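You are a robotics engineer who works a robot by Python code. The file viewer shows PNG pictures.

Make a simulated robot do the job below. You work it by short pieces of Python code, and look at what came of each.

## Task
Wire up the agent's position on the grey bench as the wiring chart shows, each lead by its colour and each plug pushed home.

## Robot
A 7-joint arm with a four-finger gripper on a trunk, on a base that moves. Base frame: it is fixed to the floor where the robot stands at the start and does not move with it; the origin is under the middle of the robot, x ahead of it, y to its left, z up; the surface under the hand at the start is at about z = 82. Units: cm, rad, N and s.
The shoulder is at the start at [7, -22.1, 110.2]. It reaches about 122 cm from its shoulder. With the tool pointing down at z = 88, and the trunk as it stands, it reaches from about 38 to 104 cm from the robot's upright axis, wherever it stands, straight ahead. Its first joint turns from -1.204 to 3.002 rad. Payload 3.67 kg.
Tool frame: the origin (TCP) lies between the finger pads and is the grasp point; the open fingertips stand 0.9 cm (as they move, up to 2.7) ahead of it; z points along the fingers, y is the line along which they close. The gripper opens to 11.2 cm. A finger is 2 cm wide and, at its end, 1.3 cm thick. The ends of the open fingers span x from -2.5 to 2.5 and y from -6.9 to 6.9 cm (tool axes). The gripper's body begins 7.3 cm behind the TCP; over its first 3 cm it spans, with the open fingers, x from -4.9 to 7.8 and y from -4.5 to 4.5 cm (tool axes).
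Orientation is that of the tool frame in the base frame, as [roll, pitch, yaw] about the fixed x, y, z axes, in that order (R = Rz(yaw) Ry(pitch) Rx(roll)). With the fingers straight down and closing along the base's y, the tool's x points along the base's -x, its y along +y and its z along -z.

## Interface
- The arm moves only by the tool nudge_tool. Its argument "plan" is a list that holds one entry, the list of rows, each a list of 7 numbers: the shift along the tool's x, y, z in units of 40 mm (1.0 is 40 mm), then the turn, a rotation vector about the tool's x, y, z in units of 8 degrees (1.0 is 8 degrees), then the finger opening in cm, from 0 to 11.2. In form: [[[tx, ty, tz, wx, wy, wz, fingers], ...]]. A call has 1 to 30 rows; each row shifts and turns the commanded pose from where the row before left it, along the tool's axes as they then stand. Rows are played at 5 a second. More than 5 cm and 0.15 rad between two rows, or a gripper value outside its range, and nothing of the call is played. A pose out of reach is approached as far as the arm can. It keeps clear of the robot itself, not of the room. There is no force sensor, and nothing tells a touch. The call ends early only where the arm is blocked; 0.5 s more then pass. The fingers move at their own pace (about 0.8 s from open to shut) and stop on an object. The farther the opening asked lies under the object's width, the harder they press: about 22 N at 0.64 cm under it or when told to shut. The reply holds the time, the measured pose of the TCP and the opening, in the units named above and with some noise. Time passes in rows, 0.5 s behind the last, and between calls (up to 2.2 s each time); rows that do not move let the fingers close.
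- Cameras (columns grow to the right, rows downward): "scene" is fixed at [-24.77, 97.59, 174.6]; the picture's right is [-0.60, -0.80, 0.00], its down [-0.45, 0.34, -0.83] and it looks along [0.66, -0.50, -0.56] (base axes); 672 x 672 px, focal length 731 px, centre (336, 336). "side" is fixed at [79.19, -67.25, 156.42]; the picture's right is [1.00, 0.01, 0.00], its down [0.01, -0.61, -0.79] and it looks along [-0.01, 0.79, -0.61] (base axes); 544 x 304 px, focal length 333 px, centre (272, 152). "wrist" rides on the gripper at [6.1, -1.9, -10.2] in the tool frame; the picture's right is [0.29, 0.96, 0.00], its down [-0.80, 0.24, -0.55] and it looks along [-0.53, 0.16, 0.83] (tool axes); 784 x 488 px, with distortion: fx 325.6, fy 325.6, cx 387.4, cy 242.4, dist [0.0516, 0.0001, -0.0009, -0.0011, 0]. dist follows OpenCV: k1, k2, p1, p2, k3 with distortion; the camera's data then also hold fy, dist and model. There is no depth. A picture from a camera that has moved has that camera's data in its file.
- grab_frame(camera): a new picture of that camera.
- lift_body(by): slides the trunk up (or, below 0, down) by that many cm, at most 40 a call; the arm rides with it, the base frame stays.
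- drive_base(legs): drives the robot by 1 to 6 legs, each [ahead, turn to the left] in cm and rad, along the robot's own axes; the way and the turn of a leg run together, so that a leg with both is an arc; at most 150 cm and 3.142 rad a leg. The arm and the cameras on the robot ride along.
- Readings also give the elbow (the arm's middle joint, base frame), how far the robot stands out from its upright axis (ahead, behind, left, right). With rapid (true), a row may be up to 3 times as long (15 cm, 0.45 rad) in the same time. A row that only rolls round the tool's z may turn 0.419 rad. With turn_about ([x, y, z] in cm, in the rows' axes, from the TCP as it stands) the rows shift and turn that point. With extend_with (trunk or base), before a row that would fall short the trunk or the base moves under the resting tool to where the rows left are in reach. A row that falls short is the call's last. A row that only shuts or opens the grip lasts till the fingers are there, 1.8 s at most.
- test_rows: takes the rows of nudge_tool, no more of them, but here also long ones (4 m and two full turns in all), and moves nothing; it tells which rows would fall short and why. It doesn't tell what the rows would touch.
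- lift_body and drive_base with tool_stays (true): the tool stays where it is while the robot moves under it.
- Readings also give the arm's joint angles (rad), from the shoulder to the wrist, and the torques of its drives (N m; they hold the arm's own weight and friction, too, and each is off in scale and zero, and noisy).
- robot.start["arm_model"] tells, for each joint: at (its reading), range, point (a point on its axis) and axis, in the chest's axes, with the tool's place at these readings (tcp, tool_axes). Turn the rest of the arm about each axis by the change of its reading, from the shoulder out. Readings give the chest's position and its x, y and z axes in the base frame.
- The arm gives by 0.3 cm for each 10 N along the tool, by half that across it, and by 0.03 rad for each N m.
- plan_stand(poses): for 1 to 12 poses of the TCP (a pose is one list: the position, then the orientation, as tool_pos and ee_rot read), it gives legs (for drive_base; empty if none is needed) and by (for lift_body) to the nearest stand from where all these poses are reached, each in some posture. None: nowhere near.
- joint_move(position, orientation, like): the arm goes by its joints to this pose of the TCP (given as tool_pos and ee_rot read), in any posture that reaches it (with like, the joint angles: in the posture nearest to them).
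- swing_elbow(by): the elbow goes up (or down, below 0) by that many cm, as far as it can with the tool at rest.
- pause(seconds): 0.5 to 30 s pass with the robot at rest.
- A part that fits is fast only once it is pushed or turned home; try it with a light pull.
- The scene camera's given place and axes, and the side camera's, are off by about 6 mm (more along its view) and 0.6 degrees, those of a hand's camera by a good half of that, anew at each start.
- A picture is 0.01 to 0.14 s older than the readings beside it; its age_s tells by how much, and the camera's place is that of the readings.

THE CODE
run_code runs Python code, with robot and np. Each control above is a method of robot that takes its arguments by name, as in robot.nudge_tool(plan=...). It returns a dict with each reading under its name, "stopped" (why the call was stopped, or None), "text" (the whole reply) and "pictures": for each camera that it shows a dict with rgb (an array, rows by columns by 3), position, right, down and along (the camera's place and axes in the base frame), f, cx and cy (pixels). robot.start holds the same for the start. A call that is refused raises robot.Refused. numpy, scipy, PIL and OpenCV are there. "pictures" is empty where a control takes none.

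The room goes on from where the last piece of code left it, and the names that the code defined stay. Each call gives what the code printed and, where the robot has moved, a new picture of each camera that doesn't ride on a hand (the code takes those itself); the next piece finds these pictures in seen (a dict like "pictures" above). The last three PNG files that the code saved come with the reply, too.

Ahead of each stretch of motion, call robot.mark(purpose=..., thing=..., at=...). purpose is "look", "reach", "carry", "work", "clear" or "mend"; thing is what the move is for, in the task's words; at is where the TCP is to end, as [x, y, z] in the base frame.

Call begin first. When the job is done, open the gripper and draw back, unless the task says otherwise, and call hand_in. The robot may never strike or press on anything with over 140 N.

Request:
begin()

```text
The code runs in /workdir/runs/start0.
time: 0.0
tool_pos: [45.6, 28.67, 116.03]
ee_rot: [-3.141, -0.001, 3.14]
gripper_width: 11.2
joint angles: [2.119, 0.012, 1.646, 1.752, 2.122, 1.546, -1.386]
joint torques: [23.83, 13.73, 19.93, -11.83, -0.11, -0.04, -0.42]
elbow: [51.32, -19.38, 137.65]
trunk travel left (down, up): [-55.0, 29.0]
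robot x, y, heading: [0.24, -0.28, 0.003]
stands out: [60.1, 28.0, 36.5, 30.0]
chest position: [-0.02, 0.08, 110.29]
chest axes: [[1.0, 0.0, -0.0002], [0.0, 1.0, 0.0001], [0.0002, -0.0001, 1.0]]
at 0 s; pictures: scene, side
```

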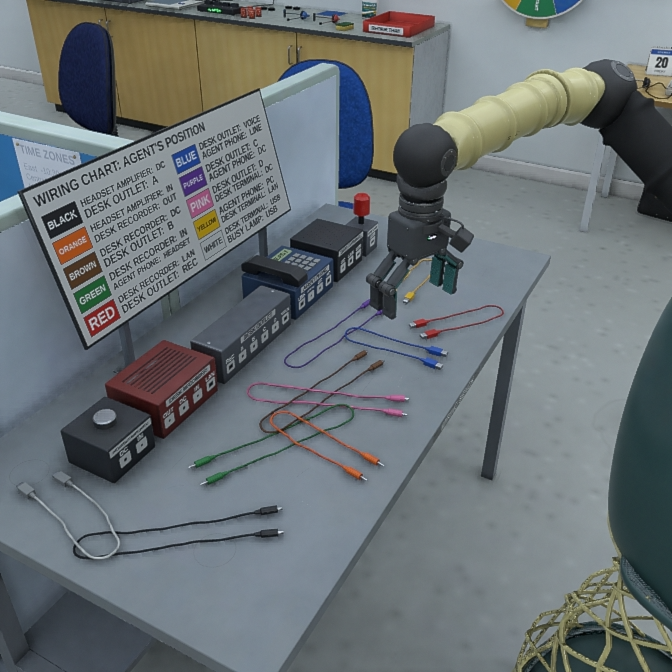

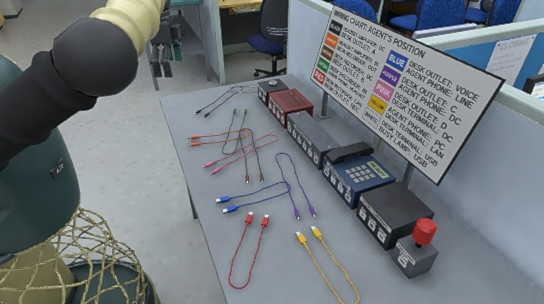

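```python
import cv2, json
from PIL import Image
print(robot.start.keys())
for k,v in robot.start.items():
    if k not in('pictures',): print(k, v)
print([m for m in dir(robot) if not m.startswith('_')])
P={}
for c in ['scene','side','wrist']:
    r=robot.grab_frame(camera=c)
    P[c]=r['pictures'][c]
    print(c,{k:v for k,v in P[c].items() if k!='rgb'})
def save(img,name,s=1,box=None):
    if box is not None:
        x0,y0,x1,y1=box; img=img[y0:y1,x0:x1]
    if s!=1: img=cv2.resize(img,None,fx=s,fy=s,interpolation=cv2.INTER_CUBIC)
    Image.fromarray(img).save(name)
save(P['scene']['rgb'],'a.png',4,(10,80,310,360))
save(P['side']['rgb'],'b.png',3,(150,0,544,304))
save(P['wrist']['rgb'],'c.png',2)
```

```text
dict_keys(['stopped', 'text', 'time', 'tool_pos', 'ee_rot', 'gripper_width', 'joint angles', 'joint torques', 'elbow', 'trunk travel left (down, up)', 'robot x, y, heading', 'stands out', 'chest position', 'chest axes', 'pictures', 'arm_model'])
stopped None
text time: 0.0
tool_pos: [45.6, 28.67, 116.03]
ee_rot: [-3.141, -0.001, 3.14]
gripper_width: 11.2
joint angles: [2.119, 0.012, 1.646, 1.752, 2.122, 1.546, -1.386]
joint torques: [23.83, 13.73, 19.93, -11.83, -0.11, -0.04, -0.42]
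elbow: [51.32, -19.38, 137.65]
trunk travel left (down, up): [-55.0, 29.0]
robot x, y, heading: [0.24, -0.28, 0.003]
stands out: [60.1, 28.0, 36.5, 30.0]
chest position: [-0.02, 0.08, 110.29]
chest axes: [[1.0, 0.0, -0.0002], [0.0, 1.0, 0.0001], [0.0002, -0.0001, 1.0]]
time 0.0
tool_pos [45.6, 28.67, 116.03]
ee_rot [-3.141, -0.001, 3.14]
gripper_width 11.2
joint angles [2.119, 0.012, 1.646, 1.752, 2.122, 1.546, -1.386]
joint torques [23.83, 13.73, 19.93, -11.83, -0.11, -0.04, -0.42]
elbow [51.32, -19.38, 137.65]
trunk travel left (down, up) [-55.0, 29.0]
robot x, y, heading [0.24, -0.28, 0.003]
stands out [60.1, 28.0, 36.5, 30.0]
chest position [-0.02, 0.08, 110.29]
chest axes [[1.0, 0.0, -0.0002], [0.0, 1.0, 0.0001], [0.0002, -0.0001, 1.0]]
arm_model {'at': [2.11866, 0.01239, 1.64637, 1.75266, 2.12319, 1.54619, -1.38614], 'range': [[-1.15192, 2.96706], [-0.40143, 2.56563], [-2.56563, 2.56563], [0.03491, 2.51327], [-2.86234, 2.86234], [-2.00713, 2.00713], [-3.00197, 3.00197]], 'point': [[6.98, -13.61, 0.01], [6.98, -22.14, 0.01], [20.3, -22.33, 8.14], [51.26, -19.14, 27.36], [51.5, -3.43, 28.9], [45.54, 28.66, 28.1], [45.55, 28.66, 22.6]], 'axis': [[0.0, -1.0, 0.0001], [0.521, -0.0001, -0.8536], [0.8535, -0.0124, 0.5209], [-0.5203, -0.0754, 0.8507], [-0.1826, 0.9829, -0.0246], [-0.9832, -0.1827, -0.0007], [0.0007, 0.0002, -1.0]], 'slides': [False, False, False, False, False, False, False], 'tcp': [45.56, 28.66, 5.95], 'tool_axes': [[-1.0, 0.0009, -0.0007], [0.0009, 1.0, 0.0002], [0.0007, 0.0002, -1.0]]}
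['Refused', 'start']
scene {'position': array([-24.77,  97.59, 174.6 ]), 'right': array([-0.5995, -0.8004,  0.    ]), 'down': array([-0.4488,  0.3361, -0.828 ]), 'along': array([ 0.6628, -0.4964, -0.5607]), 'f': 731.4, 'cx': 336.0, 'cy': 336.0, 'age_s': 0.048}
side {'position': array([ 79.19, -67.25, 156.42]), 'right': array([0.9999, 0.0129, 0.    ]), 'down': array([ 0.0079, -0.6074, -0.7943]), 'along': array([-0.0103,  0.7943, -0.6075]), 'f': 332.9, 'cx': 272.0, 'cy': 152.0, 'age_s': 0.096}
wrist {'position': array([ 39.55,  26.86, 126.47]), 'right': array([-2.865e-01,  9.581e-01,  4.000e-04]), 'down': array([0.7982, 0.2385, 0.5532]), 'along': array([ 0.5299,  0.1589, -0.8331]), 'f': 325.6, 'cx': 387.4, 'cy': 242.4, 'fy': 325.6, 'dist': array([ 0.0516,  0.0001, -0.0009, -0.0011,  0.    ]), 'model': 'radial', 'age_s': 0.045}
at 0 s; pictures: a.png, b.png, c.png
```

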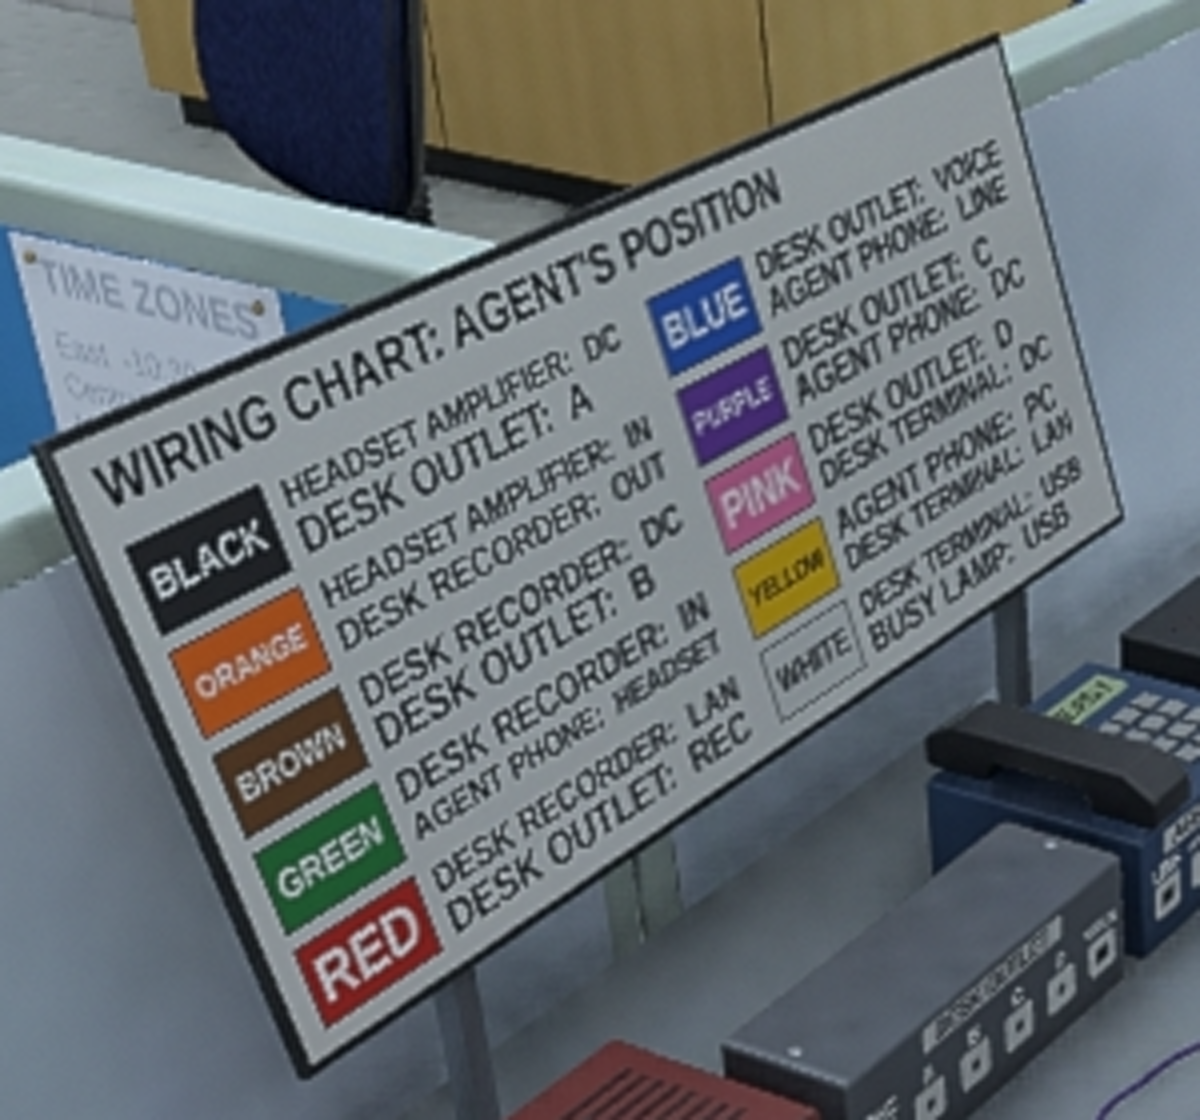

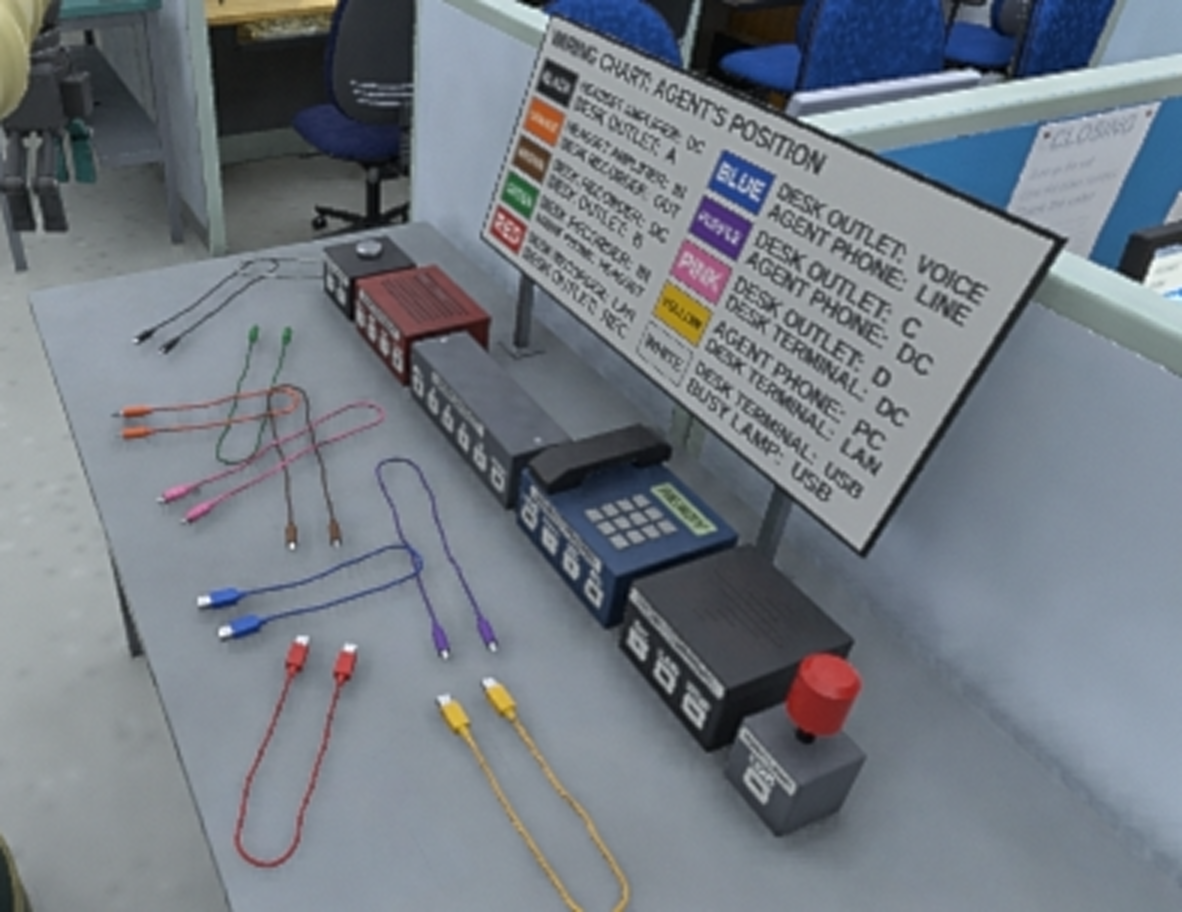

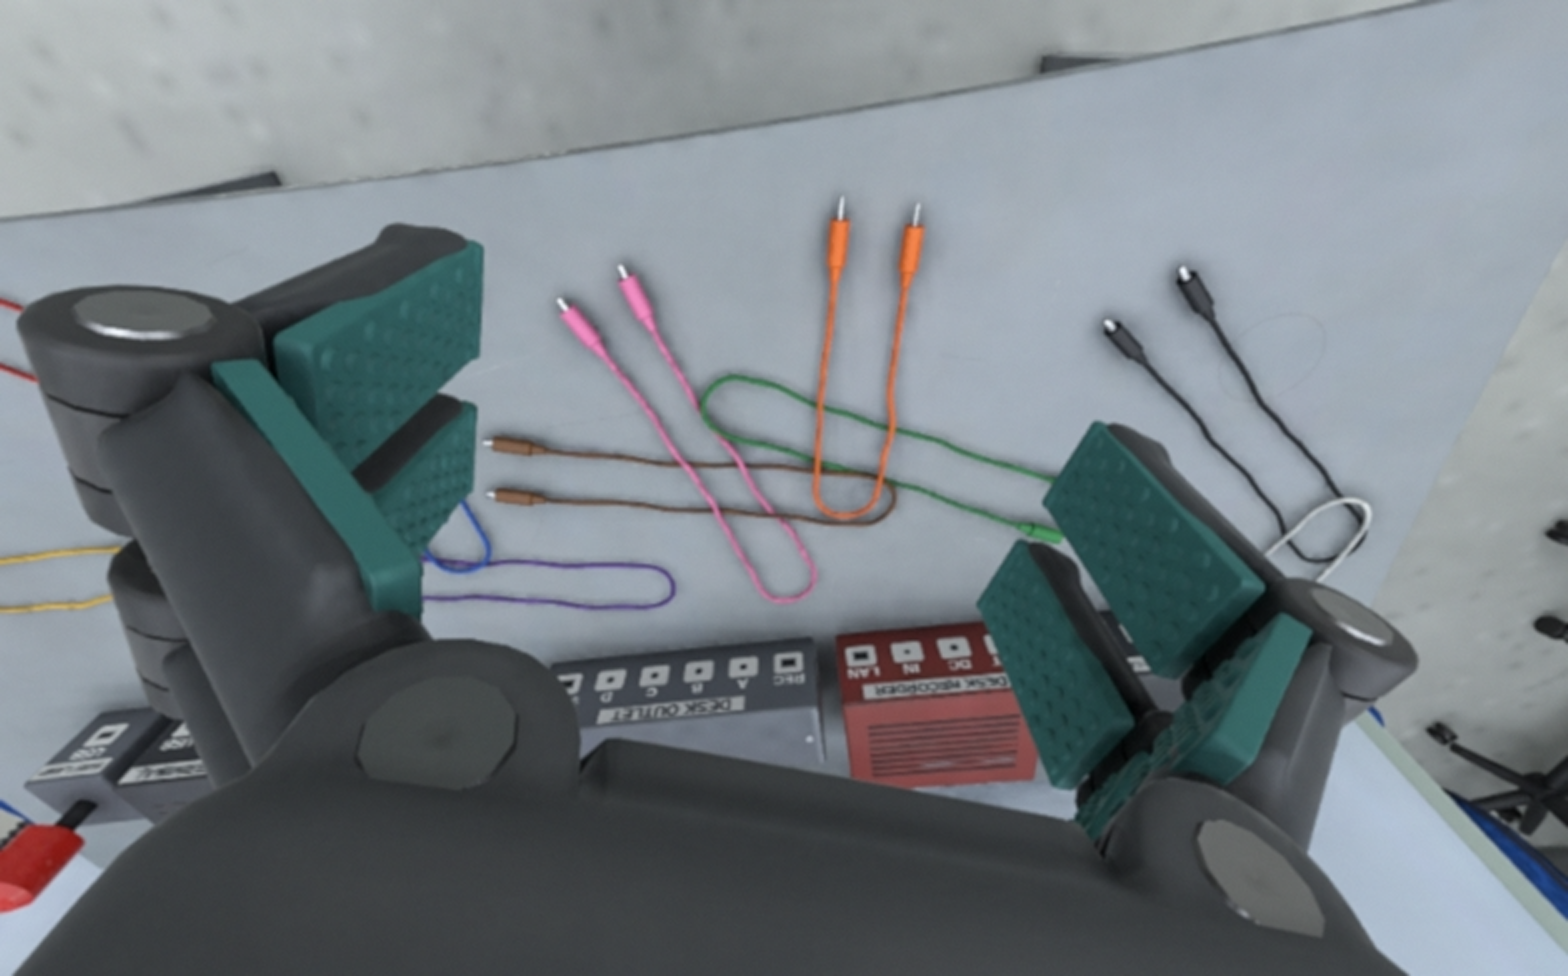

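```python
def grab(c,n=1):
    ims=[];p=None
    for i in range(n):
        r=robot.grab_frame(camera=c); p=r['pictures'][c]; ims.append(p['rgb'].astype(np.float32))
    p=dict(p); p['rgb']=np.clip(np.mean(ims,0)+.5,0,255).astype(np.uint8); p['r']={k:v for k,v in r.items() if k!='pictures'}
    return p
P0={c:grab(c,8) for c in ['scene','side','wrist']}
print(P0['wrist']['r'])
def crop(img,name,box,s,grid=20):
    x0,y0,x1,y1=box
    im=cv2.resize(img[y0:y1,x0:x1],None,fx=s,fy=s,interpolation=cv2.INTER_CUBIC).copy()
    if grid:
        for x in range((x0//grid+1)*grid,x1,grid):
            X=int((x-x0+.5)*s); cv2.line(im,(X,0),(X,8),(255,255,0),1); cv2.putText(im,str(x),(X-12,20),0,0.4,(255,255,0),1)
        for y in range((y0//grid+1)*grid,y1,grid):
            Y=int((y-y0+.5)*s); cv2.line(im,(0,Y),(8,Y),(255,255,0),1); cv2.putText(im,str(y),(10,Y+4),0,0.4,(255,255,0),1)
    if name: Image.fromarray(im).save(name)
    return im
crop(P0['scene']['rgb'],'a.png',(50,280,300,490),5)
crop(P0['scene']['rgb'],'b.png',(230,180,410,330),7)
crop(P0['side']['rgb'],'c.png',(245,70,445,290),6)
```

```text
{'stopped': None, 'text': 'taken', 'taken': ''}
at 0 s; pictures: a.png, b.png, c.png
```

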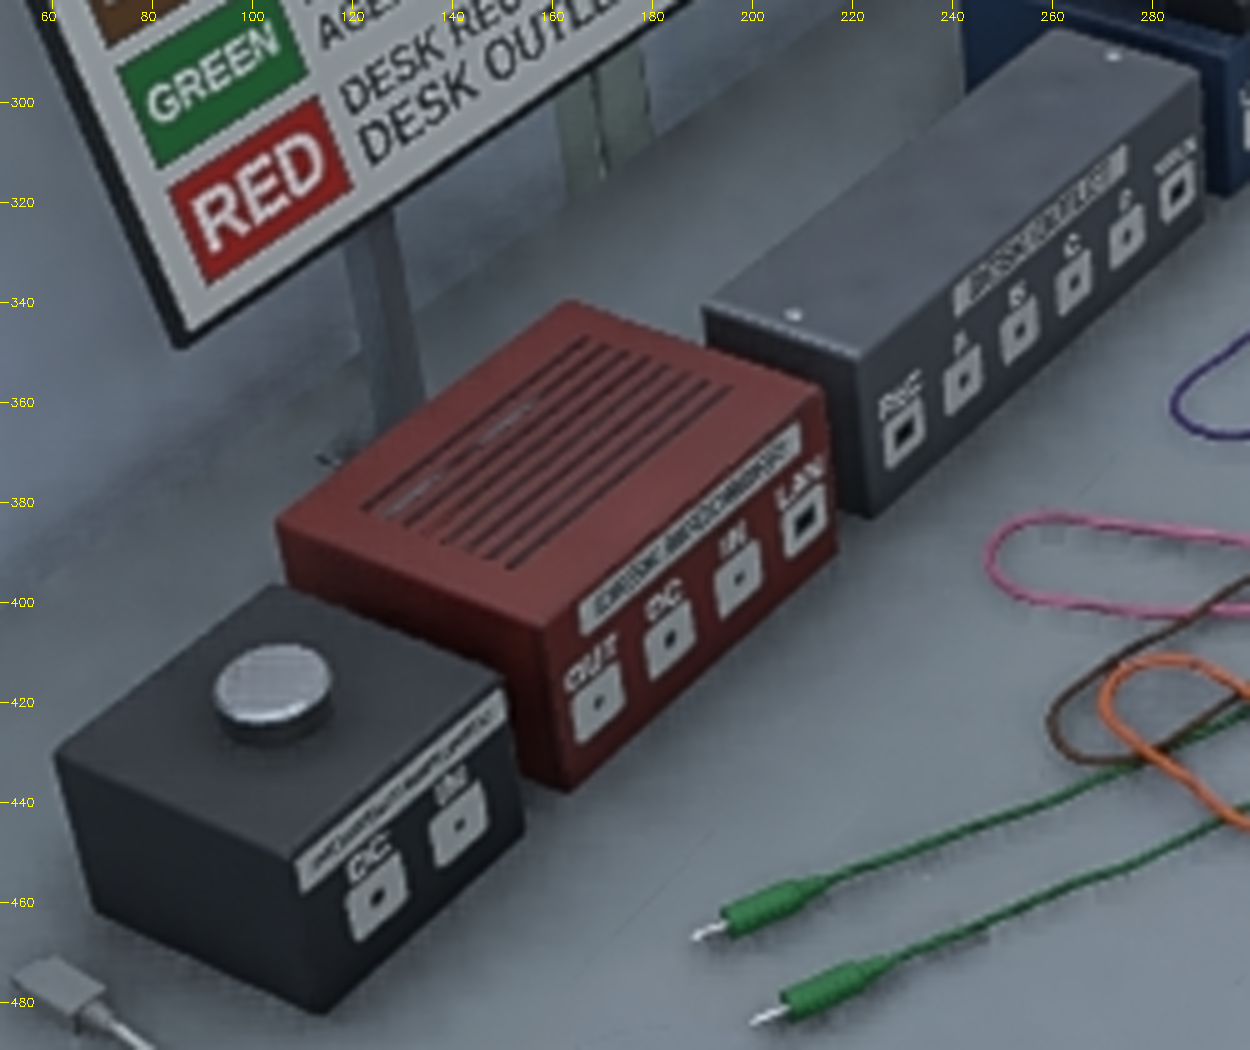

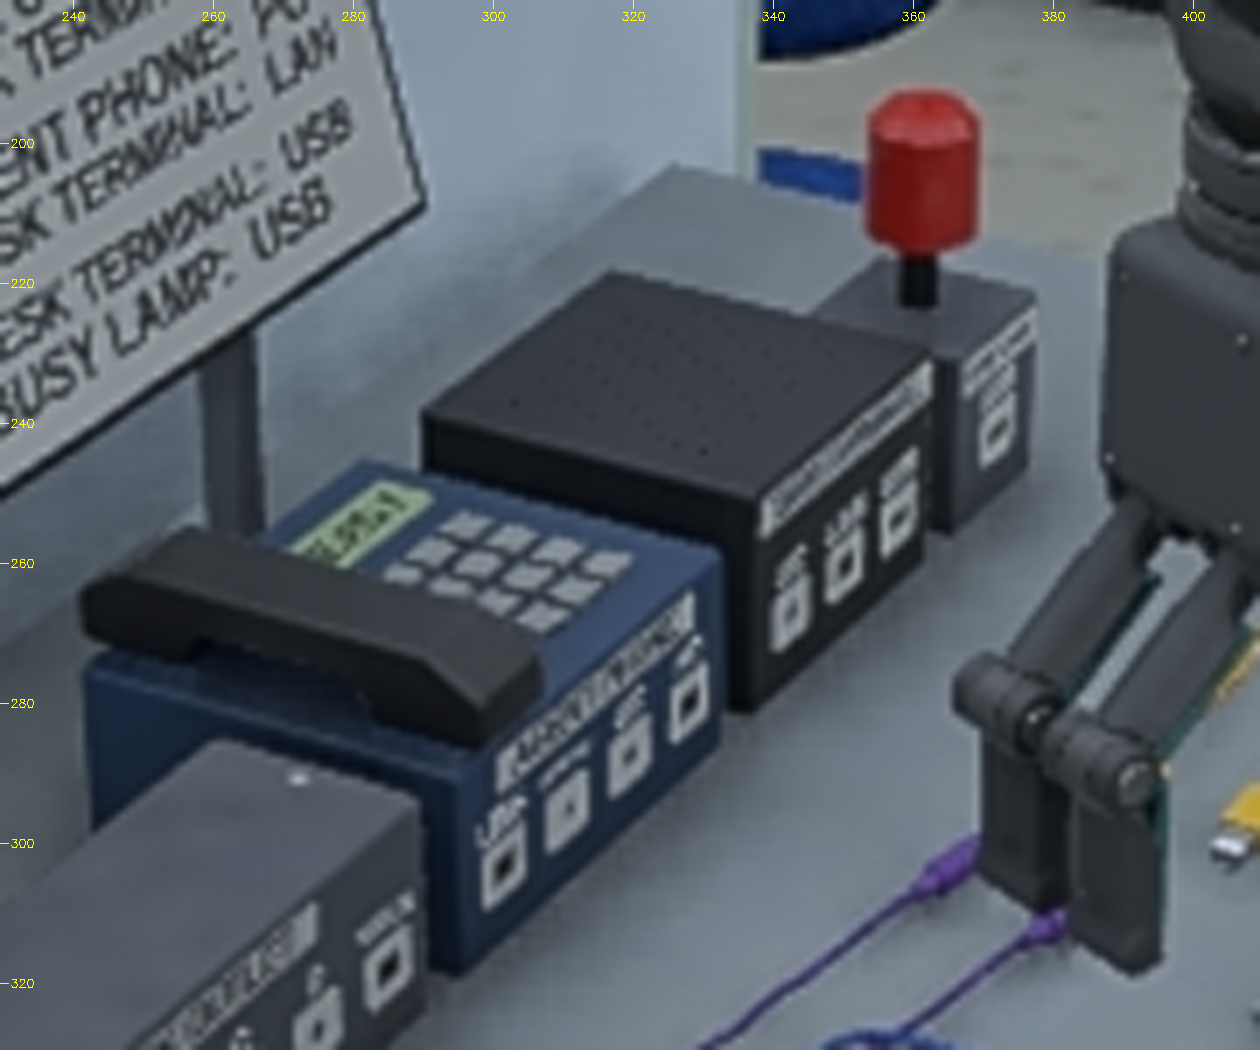

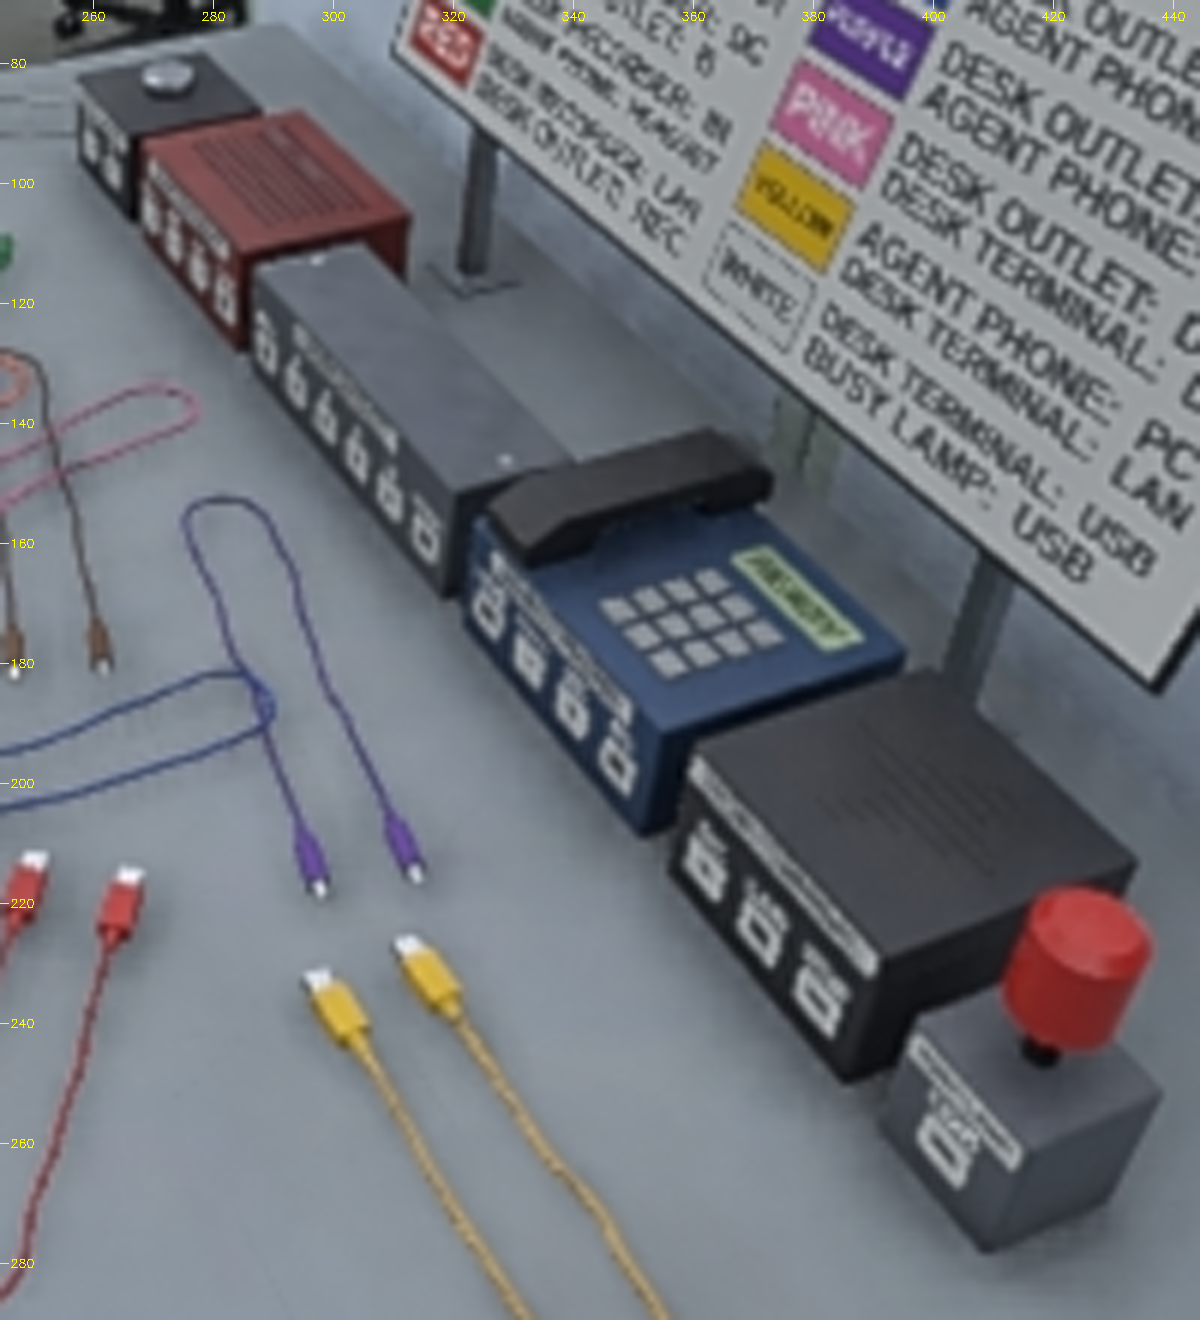

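```python
from scipy.spatial.transform import Rotation as Rot
from scipy.optimize import least_squares
def camR(p): return np.array([p['right'],p['down'],p['along']],float)
def ray(p,uv):
    uv=np.array(uv,float).reshape(-1,2)
    K=np.array([[p['f'],0,p['cx']],[0,p.get('fy',p['f']),p['cy']],[0,0,1]])
    d=np.array(p.get('dist',np.zeros(5)),float)
    n=cv2.undistortPointsIter(uv.reshape(-1,1,2),K,d,None,None,(3,50,1e-9)).reshape(-1,2)
    v=np.c_[n,np.ones(len(n))]@camR(p)
    return v/np.linalg.norm(v,axis=1)[:,None]
def proj(p,X):
    X=np.array(X,float); sh=X.shape[:-1]
    c=(X.reshape(-1,3)-p['position'])@camR(p).T
    x=c[:,0]/c[:,2];y=c[:,1]/c[:,2]
    if 'dist' in p:
        k1,k2,p1,p2,k3=p['dist'];r2=x*x+y*y;f=1+k1*r2+k2*r2*r2+k3*r2**3
        x,y=x*f+2*p1*x*y+p2*(r2+2*x*x),y*f+p1*(r2+2*y*y)+2*p2*x*y
    return np.c_[p['f']*x+p['cx'],p.get('fy',p['f'])*y+p['cy']].reshape(sh+(2,))
def onz(p,uv,z):
    v=ray(p,uv);o=np.array(p['position']);return (o+v*((z-o[2])/v[:,2])[:,None]).squeeze()
def tri(obs):
    A=np.zeros((3,3));b=np.zeros(3)
    for p,uv in obs:
        v=ray(p,uv)[0];M=np.eye(3)-np.outer(v,v);A+=M;b+=M@p['position']
    X=np.linalg.solve(A,b)
    return X,[np.round(proj(p,X)-uv,1) for p,uv in obs]
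def cp(box,s,X,Y): return (box[0]+(X+.5)/s-.5, box[1]+(Y+.5)/s-.5)
A=lambda X,Y:cp((50,280),5,X,Y);B=lambda X,Y:cp((230,180),7,X,Y);C=lambda X,Y:cp((245,70),6,X,Y)
sc={'AMP_DC':A(377,897),'AMP_IN':A(459,825),'REC_OUT':A(598,703),'REC_DC':A(670,639),'REC_IN':A(739,579),'REC_LAN':A(804,522),
'OUT_REC':A(904,433),'OUT_A':A(963,381),'OUT_B':A(1019,331),'OUT_C':A(1074,283),'OUT_D':A(1127,236),'OUT_VOICE':A(1178,190),
'PH_LINE':B(504,866),'PH_HEAD':B(568,809),'PH_DC':B(630,755),'PH_PC':B(689,703),'T_DC':B(791,612),'T_LAN':B(846,565),'T_USB':B(900,518),'L_USB':B(998,431)}
sd={'AMP_DC':C(93,148),'AMP_IN':C(114,172),'REC_OUT':C(152,218),'REC_DC':C(175,245),'REC_IN':C(199,273),'REC_LAN':C(225,302),
'OUT_REC':C(267,350),'OUT_A':C(295,386),'OUT_B':C(325,422),'OUT_C':C(357,458),'OUT_D':C(391,498),'OUT_VOICE':C(426,540),
'PH_LINE':C(488,611),'PH_HEAD':C(529,661),'PH_DC':C(573,714),'PH_PC':C(619,769),'T_DC':C(705,870),'T_LAN':C(760,936),'T_USB':C(819,1007),'L_USB':C(944,1157)}
S0={}
for k in sc:
    X,e=tri([(P0['scene'],sc[k]),(P0['side'],sd[k])]);S0[k]=X;print(k,X.round(2),e)
for i in range(4):
    p=robot.grab_frame(camera='wrist')['pictures']['wrist'];print(p['position'],p['right'],p['along'])
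def ortho(p,z,xr,yr,ppc):
    # picture up = +x, left = +y
    xs=np.arange(xr[1],xr[0],-1/ppc);ys=np.arange(yr[1],yr[0],-1/ppc)
    Y,X=np.meshgrid(ys,xs);W=np.stack([X,Y,np.full_like(X,z)],-1)
    uv=proj(p,W).astype(np.float32)
    im=cv2.remap(p['rgb'],uv[...,0],uv[...,1],cv2.INTER_CUBIC)
    st=10 if ppc<25 else 2
    for x in range(int(np.ceil(xr[0]/st))*st,int(xr[1])+1,st):
        r=int((xr[1]-x)*ppc);cv2.line(im,(0,r),(10,r),(255,255,0),1);cv2.putText(im,str(x),(12,r+4),0,.45,(255,255,0),1)
        for y in range(int(np.ceil(yr[0]/st))*st,int(yr[1])+1,st):
            c=int((yr[1]-y)*ppc);cv2.circle(im,(c,r),1,(255,255,0),-1)
    for y in range(int(np.ceil(yr[0]/st))*st,int(yr[1])+1,st):
        c=int((yr[1]-y)*ppc);cv2.line(im,(c,0),(c,10),(255,255,0),1);cv2.putText(im,str(y),(c-10,24),0,.45,(255,255,0),1)
    return im
for c,n in zip(['scene','side','wrist'],'abc'):
    Image.fromarray(ortho(P0[c],82.5,(20,125),(-50,105),9)).save(n+'.png')
```

```text
AMP_DC [72.22 70.68 84.74] [array([1.9, 1.7]), array([ 0.6, -0.7])]
AMP_IN [73.95 66.83 84.74] [array([1.7, 1.6]), array([ 0.6, -0.7])]
REC_OUT [76.96 59.87 84.8 ] [array([1.8, 1.7]), array([ 0.7, -0.8])]
REC_DC [78.66 56.02 84.82] [array([1.8, 1.7]), array([ 0.8, -0.8])]
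REC_IN [80.35 52.19 84.83] [array([1.7, 1.6]), array([ 0.8, -0.8])]
REC_LAN [82.09 48.4  84.82] [array([1.6, 1.5]), array([ 0.7, -0.8])]
OUT_REC [84.75 42.3  84.96] [array([1.5, 1.4]), array([ 0.7, -0.8])]
OUT_A [86.49 38.4  84.85] [array([1.7, 1.6]), array([ 0.9, -0.9])]
OUT_B [88.23 34.57 84.8 ] [array([1.8, 1.7]), array([ 1., -1.])]
OUT_C [89.95 30.74 84.83] [array([1.6, 1.5]), array([ 0.9, -1. ])]
OUT_D [91.72 26.83 84.79] [array([1.6, 1.5]), array([ 1., -1.])]
OUT_VOICE [93.47 22.93 84.79] [array([1.7, 1.6]), array([ 1.1, -1.1])]
PH_LINE [96.25 16.53 84.91] [array([1.6, 1.5]), array([ 1.1, -1.1])]
PH_HEAD [98.03 12.62 84.82] [array([1.7, 1.6]), array([ 1.2, -1.2])]
PH_DC [99.83  8.71 84.71] [array([1.7, 1.6]), array([ 1.3, -1.3])]
PH_PC [101.6    4.85  84.63] [array([1.8, 1.7]), array([ 1.4, -1.4])]
T_DC [104.55  -1.92  84.73] [array([1.8, 1.7]), array([ 1.6, -1.5])]
T_LAN [106.32  -5.82  84.64] [array([1.8, 1.7]), array([ 1.7, -1.6])]
T_USB [108.09  -9.78  84.58] [array([1.8, 1.7]), array([ 1.8, -1.7])]
L_USB [111.47 -17.32  84.52] [array([1.9, 1.8]), array([ 2.1, -2. ])]
[ 39.55  26.86 126.47] [-2.865e-01  9.581e-01  4.000e-04] [ 0.5299  0.1589 -0.8331]
[ 39.55  26.86 126.47] [-2.865e-01  9.581e-01  4.000e-04] [ 0.5299  0.1589 -0.8331]
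[ 39.55  26.86 126.47] [-2.865e-01  9.581e-01  4.000e-04] [ 0.5299  0.1589 -0.8331]
[ 39.55  26.86 126.47] [-2.865e-01  9.581e-01  4.000e-04] [ 0.5299  0.1589 -0.8331]
at 0 s; pictures: a.png, b.png, c.png
```

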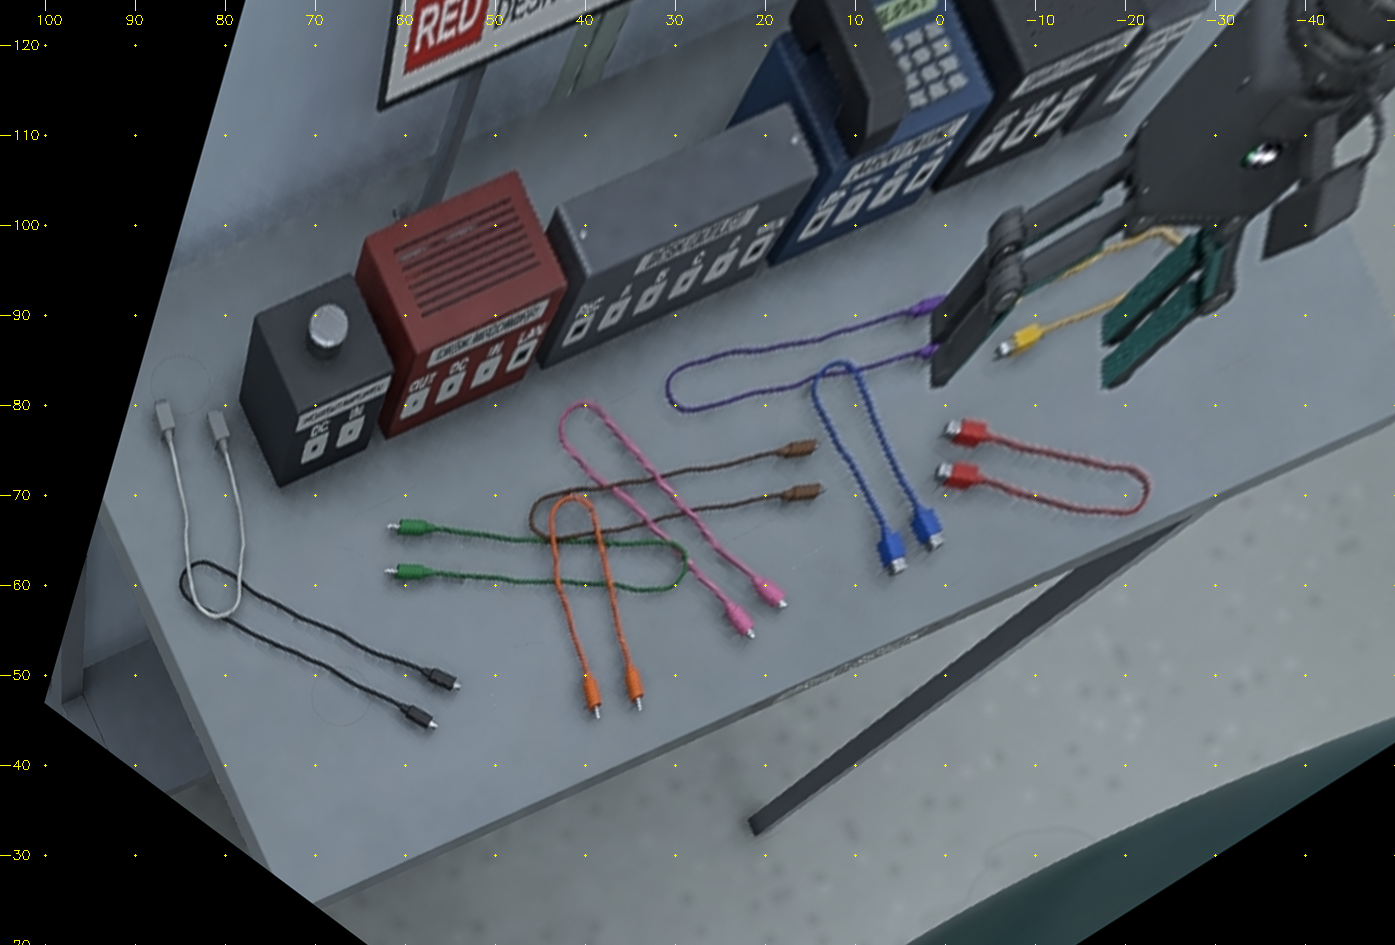

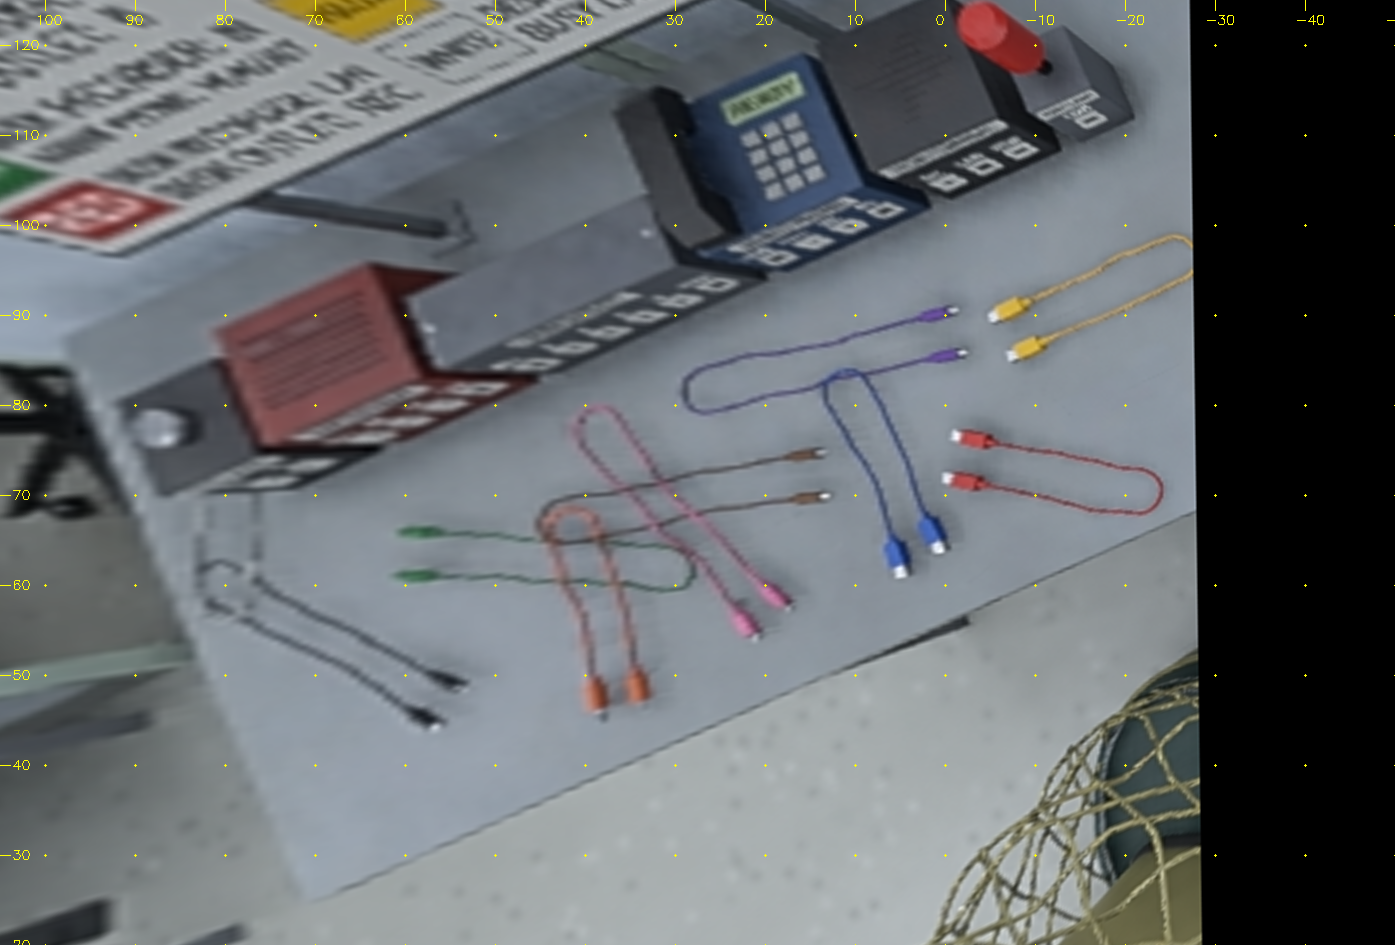

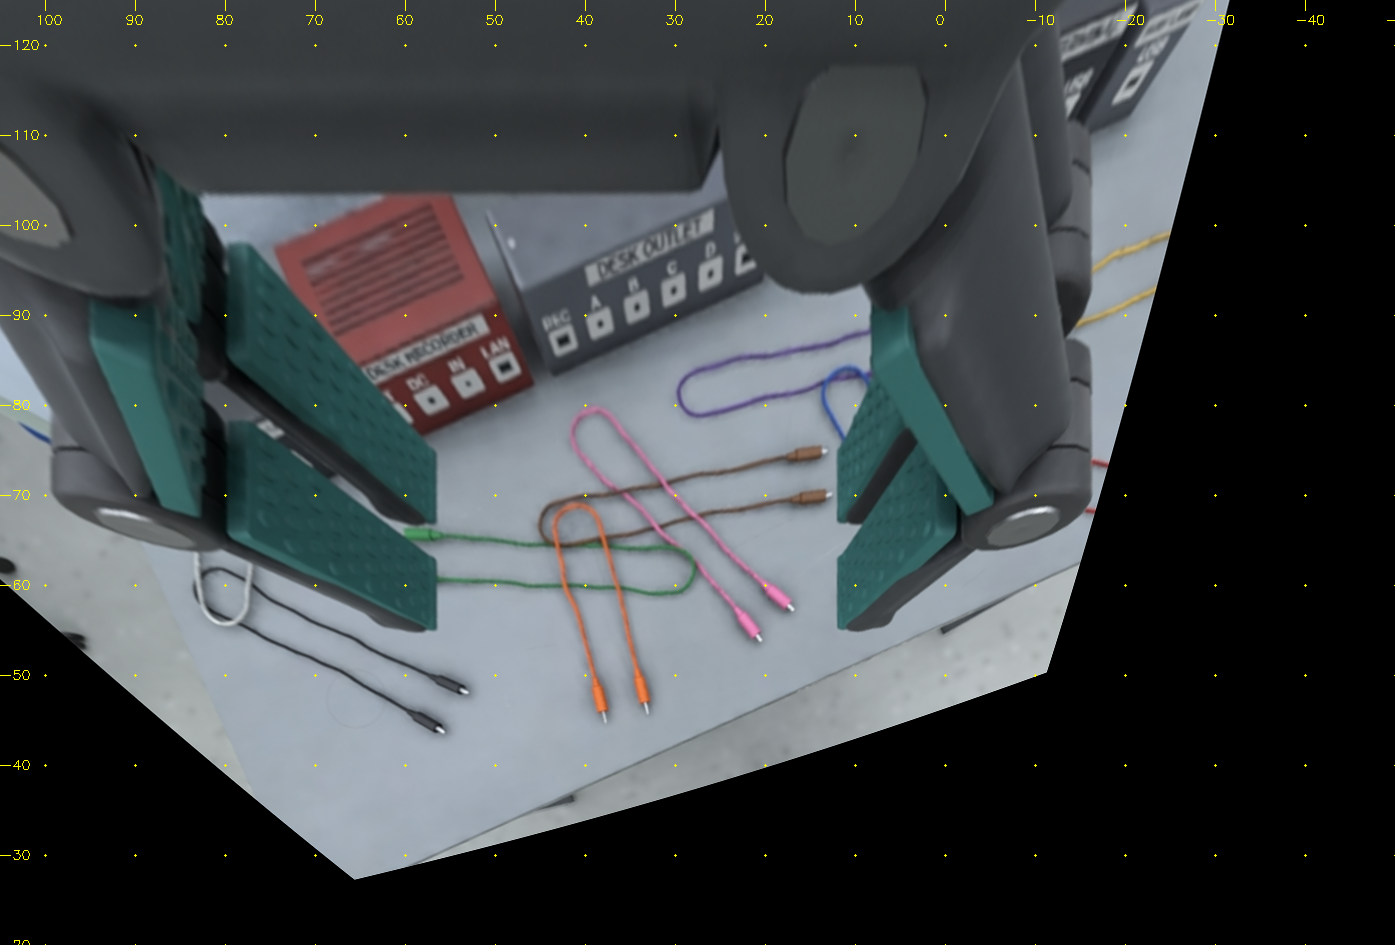

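```python
pts=np.array(list(S0.values()));d=np.linalg.svd(pts[:,:2]-pts[:,:2].mean(0))[2][0];d=d*np.sign(d[1])
TH=np.arctan2(-d[0],d[1]);print(np.degrees(TH))
RB=Rot.from_euler('z',TH).as_matrix()
def W(b): return np.array(b,float)@RB.T
def Bn(w): return np.array(w,float)@RB
for k in S0: print(k,Bn(S0[k]).round(2))
def orthoB(p,z,ur,vr,ppc,st=10):
    xs=np.arange(ur[1],ur[0],-1/ppc);ys=np.arange(vr[1],vr[0],-1/ppc)
    Y,X=np.meshgrid(ys,xs);Wp=W(np.stack([X,Y,np.full_like(X,z)],-1))
    uv=proj(p,Wp).astype(np.float32)
    im=cv2.remap(p['rgb'],uv[...,0],uv[...,1],cv2.INTER_CUBIC)
    if st:
      for x in range(int(np.ceil(ur[0]/st))*st,int(ur[1])+1,st):
        r=int(round((ur[1]-x)*ppc));cv2.line(im,(0,r),(10,r),(255,255,0),1);cv2.putText(im,str(x),(12,r+4),0,.45,(255,255,0),1)
        for y in range(int(np.ceil(vr[0]/st))*st,int(vr[1])+1,st):
            c=int(round((vr[1]-y)*ppc));cv2.circle(im,(c,r),1,(255,255,0),-1)
      for y in range(int(np.ceil(vr[0]/st))*st,int(vr[1])+1,st):
        c=int(round((vr[1]-y)*ppc));cv2.line(im,(c,0),(c,10),(255,255,0),1);cv2.putText(im,str(y),(c-10,24),0,.45,(255,255,0),1)
    return im
Image.fromarray(np.vstack([orthoB(P0[c],82.5,(45,115),(-80,62),10) for c in ['scene','side']])).save('a.png')
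crop(P0['wrist']['rgb'],'b.png',(320,170,470,310),8)
crop(P0['scene']['rgb'],'c.png',(235,315,455,490),6)
for n,a,b in [('chart BL',A(180,348),C(393,55)),('chart BR',B(426,208),C(1157,693)),('lamp top',B(922,103),C(1092,925)),('lamp box FR top',B(1035,293),C(1030,1175)),('lampbox FL top',B(950,355),C(915,1015)),
 ('handset front top R',B(541,660),C(527,558)),('handset back top R',B(190,528),C(765,470)),('phone FR top',B(722,545),C(660,735)),('term FR top',B(932,350),C(885,965)),('term FR bot',B(925,565),C(848,1082)),('amp FL top',A(292,858),C(78,78)),('amp FL bot',A(320,1015),C(80,158)),('screw',A(794,315),C(319,259)),('screw2',A(1113,56),C(505,459))]:
    X,e=tri([(P0['scene'],a),(P0['side'],b)]);print(n,Bn(X).round(1),e)
```

```text
24.063657139024134
AMP_DC [94.77 35.09 84.74]
AMP_IN [94.78 30.87 84.74]
REC_OUT [94.68 23.29 84.8 ]
REC_DC [94.67 19.07 84.82]
REC_IN [94.65 14.89 84.83]
REC_LAN [94.69 10.72 84.82]
OUT_REC [94.63  4.06 84.96]
OUT_A [94.63 -0.2  84.85]
OUT_B [94.66 -4.41 84.8 ]
OUT_C [94.67 -8.61 84.83]
OUT_D [ 94.69 -12.9   84.79]
OUT_VOICE [ 94.69 -17.18  84.79]
PH_LINE [ 94.63 -24.15  84.91]
PH_HEAD [ 94.66 -28.45  84.82]
PH_DC [ 94.71 -32.76  84.71]
PH_PC [ 94.75 -37.    84.63]
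T_DC [ 94.68 -44.39  84.73]
T_LAN [ 94.71 -48.67  84.64]
T_USB [ 94.71 -53.    84.58]
L_USB [ 94.72 -61.27  84.52]
chart BL [113.6  23.1  94.2] [array([1.9, 2.3]), array([ 0.8, -1.1])]
chart BR [113.5 -50.1  94.1] [array([1.4, 1.8]), array([ 1.5, -1.6])]
lamp top [ 98.2 -61.1  97.3] [array([1.9, 2.2]), array([ 2.4, -2.4])]
lamp box FR top [ 94.9 -64.9  88.6] [array([2.7, 2.6]), array([ 3.2, -3. ])]
lampbox FL top [ 95.  -57.5  89.3] [array([1.9, 1.9]), array([ 2.1, -2. ])]
handset front top R [ 94.7 -27.1  91.1] [array([2.2, 2.2]), array([ 1.6, -1.7])]
handset back top R [109.  -27.3  92.5] [array([1.1, 1.3]), array([ 0.8, -1. ])]
phone FR top [ 94.7 -39.6  89.5] [array([2.3, 2.3]), array([ 2., -2.])]
term FR top [ 94.8 -55.5  90.3] [array([2. , 1.9]), array([ 2.1, -2. ])]
term FR bot [ 95.  -55.3  81.6] [array([1.1, 1. ]), array([ 1.1, -1.1])]
amp FL top [94.8 38.2 89.1] [array([1.6, 1.6]), array([ 0.5, -0.6])]
amp FL bot [94.9 38.5 82.1] [array([1.4, 1.2]), array([ 0.5, -0.5])]
screw [98.7  5.3 90.2] [array([1.3, 1.4]), array([ 0.7, -0.8])]
screw2 [ 98.6 -18.2  90.1] [array([1.6, 1.7]), array([ 1. , -1.1])]
at 0 s; pictures: a.png, b.png, c.png
```

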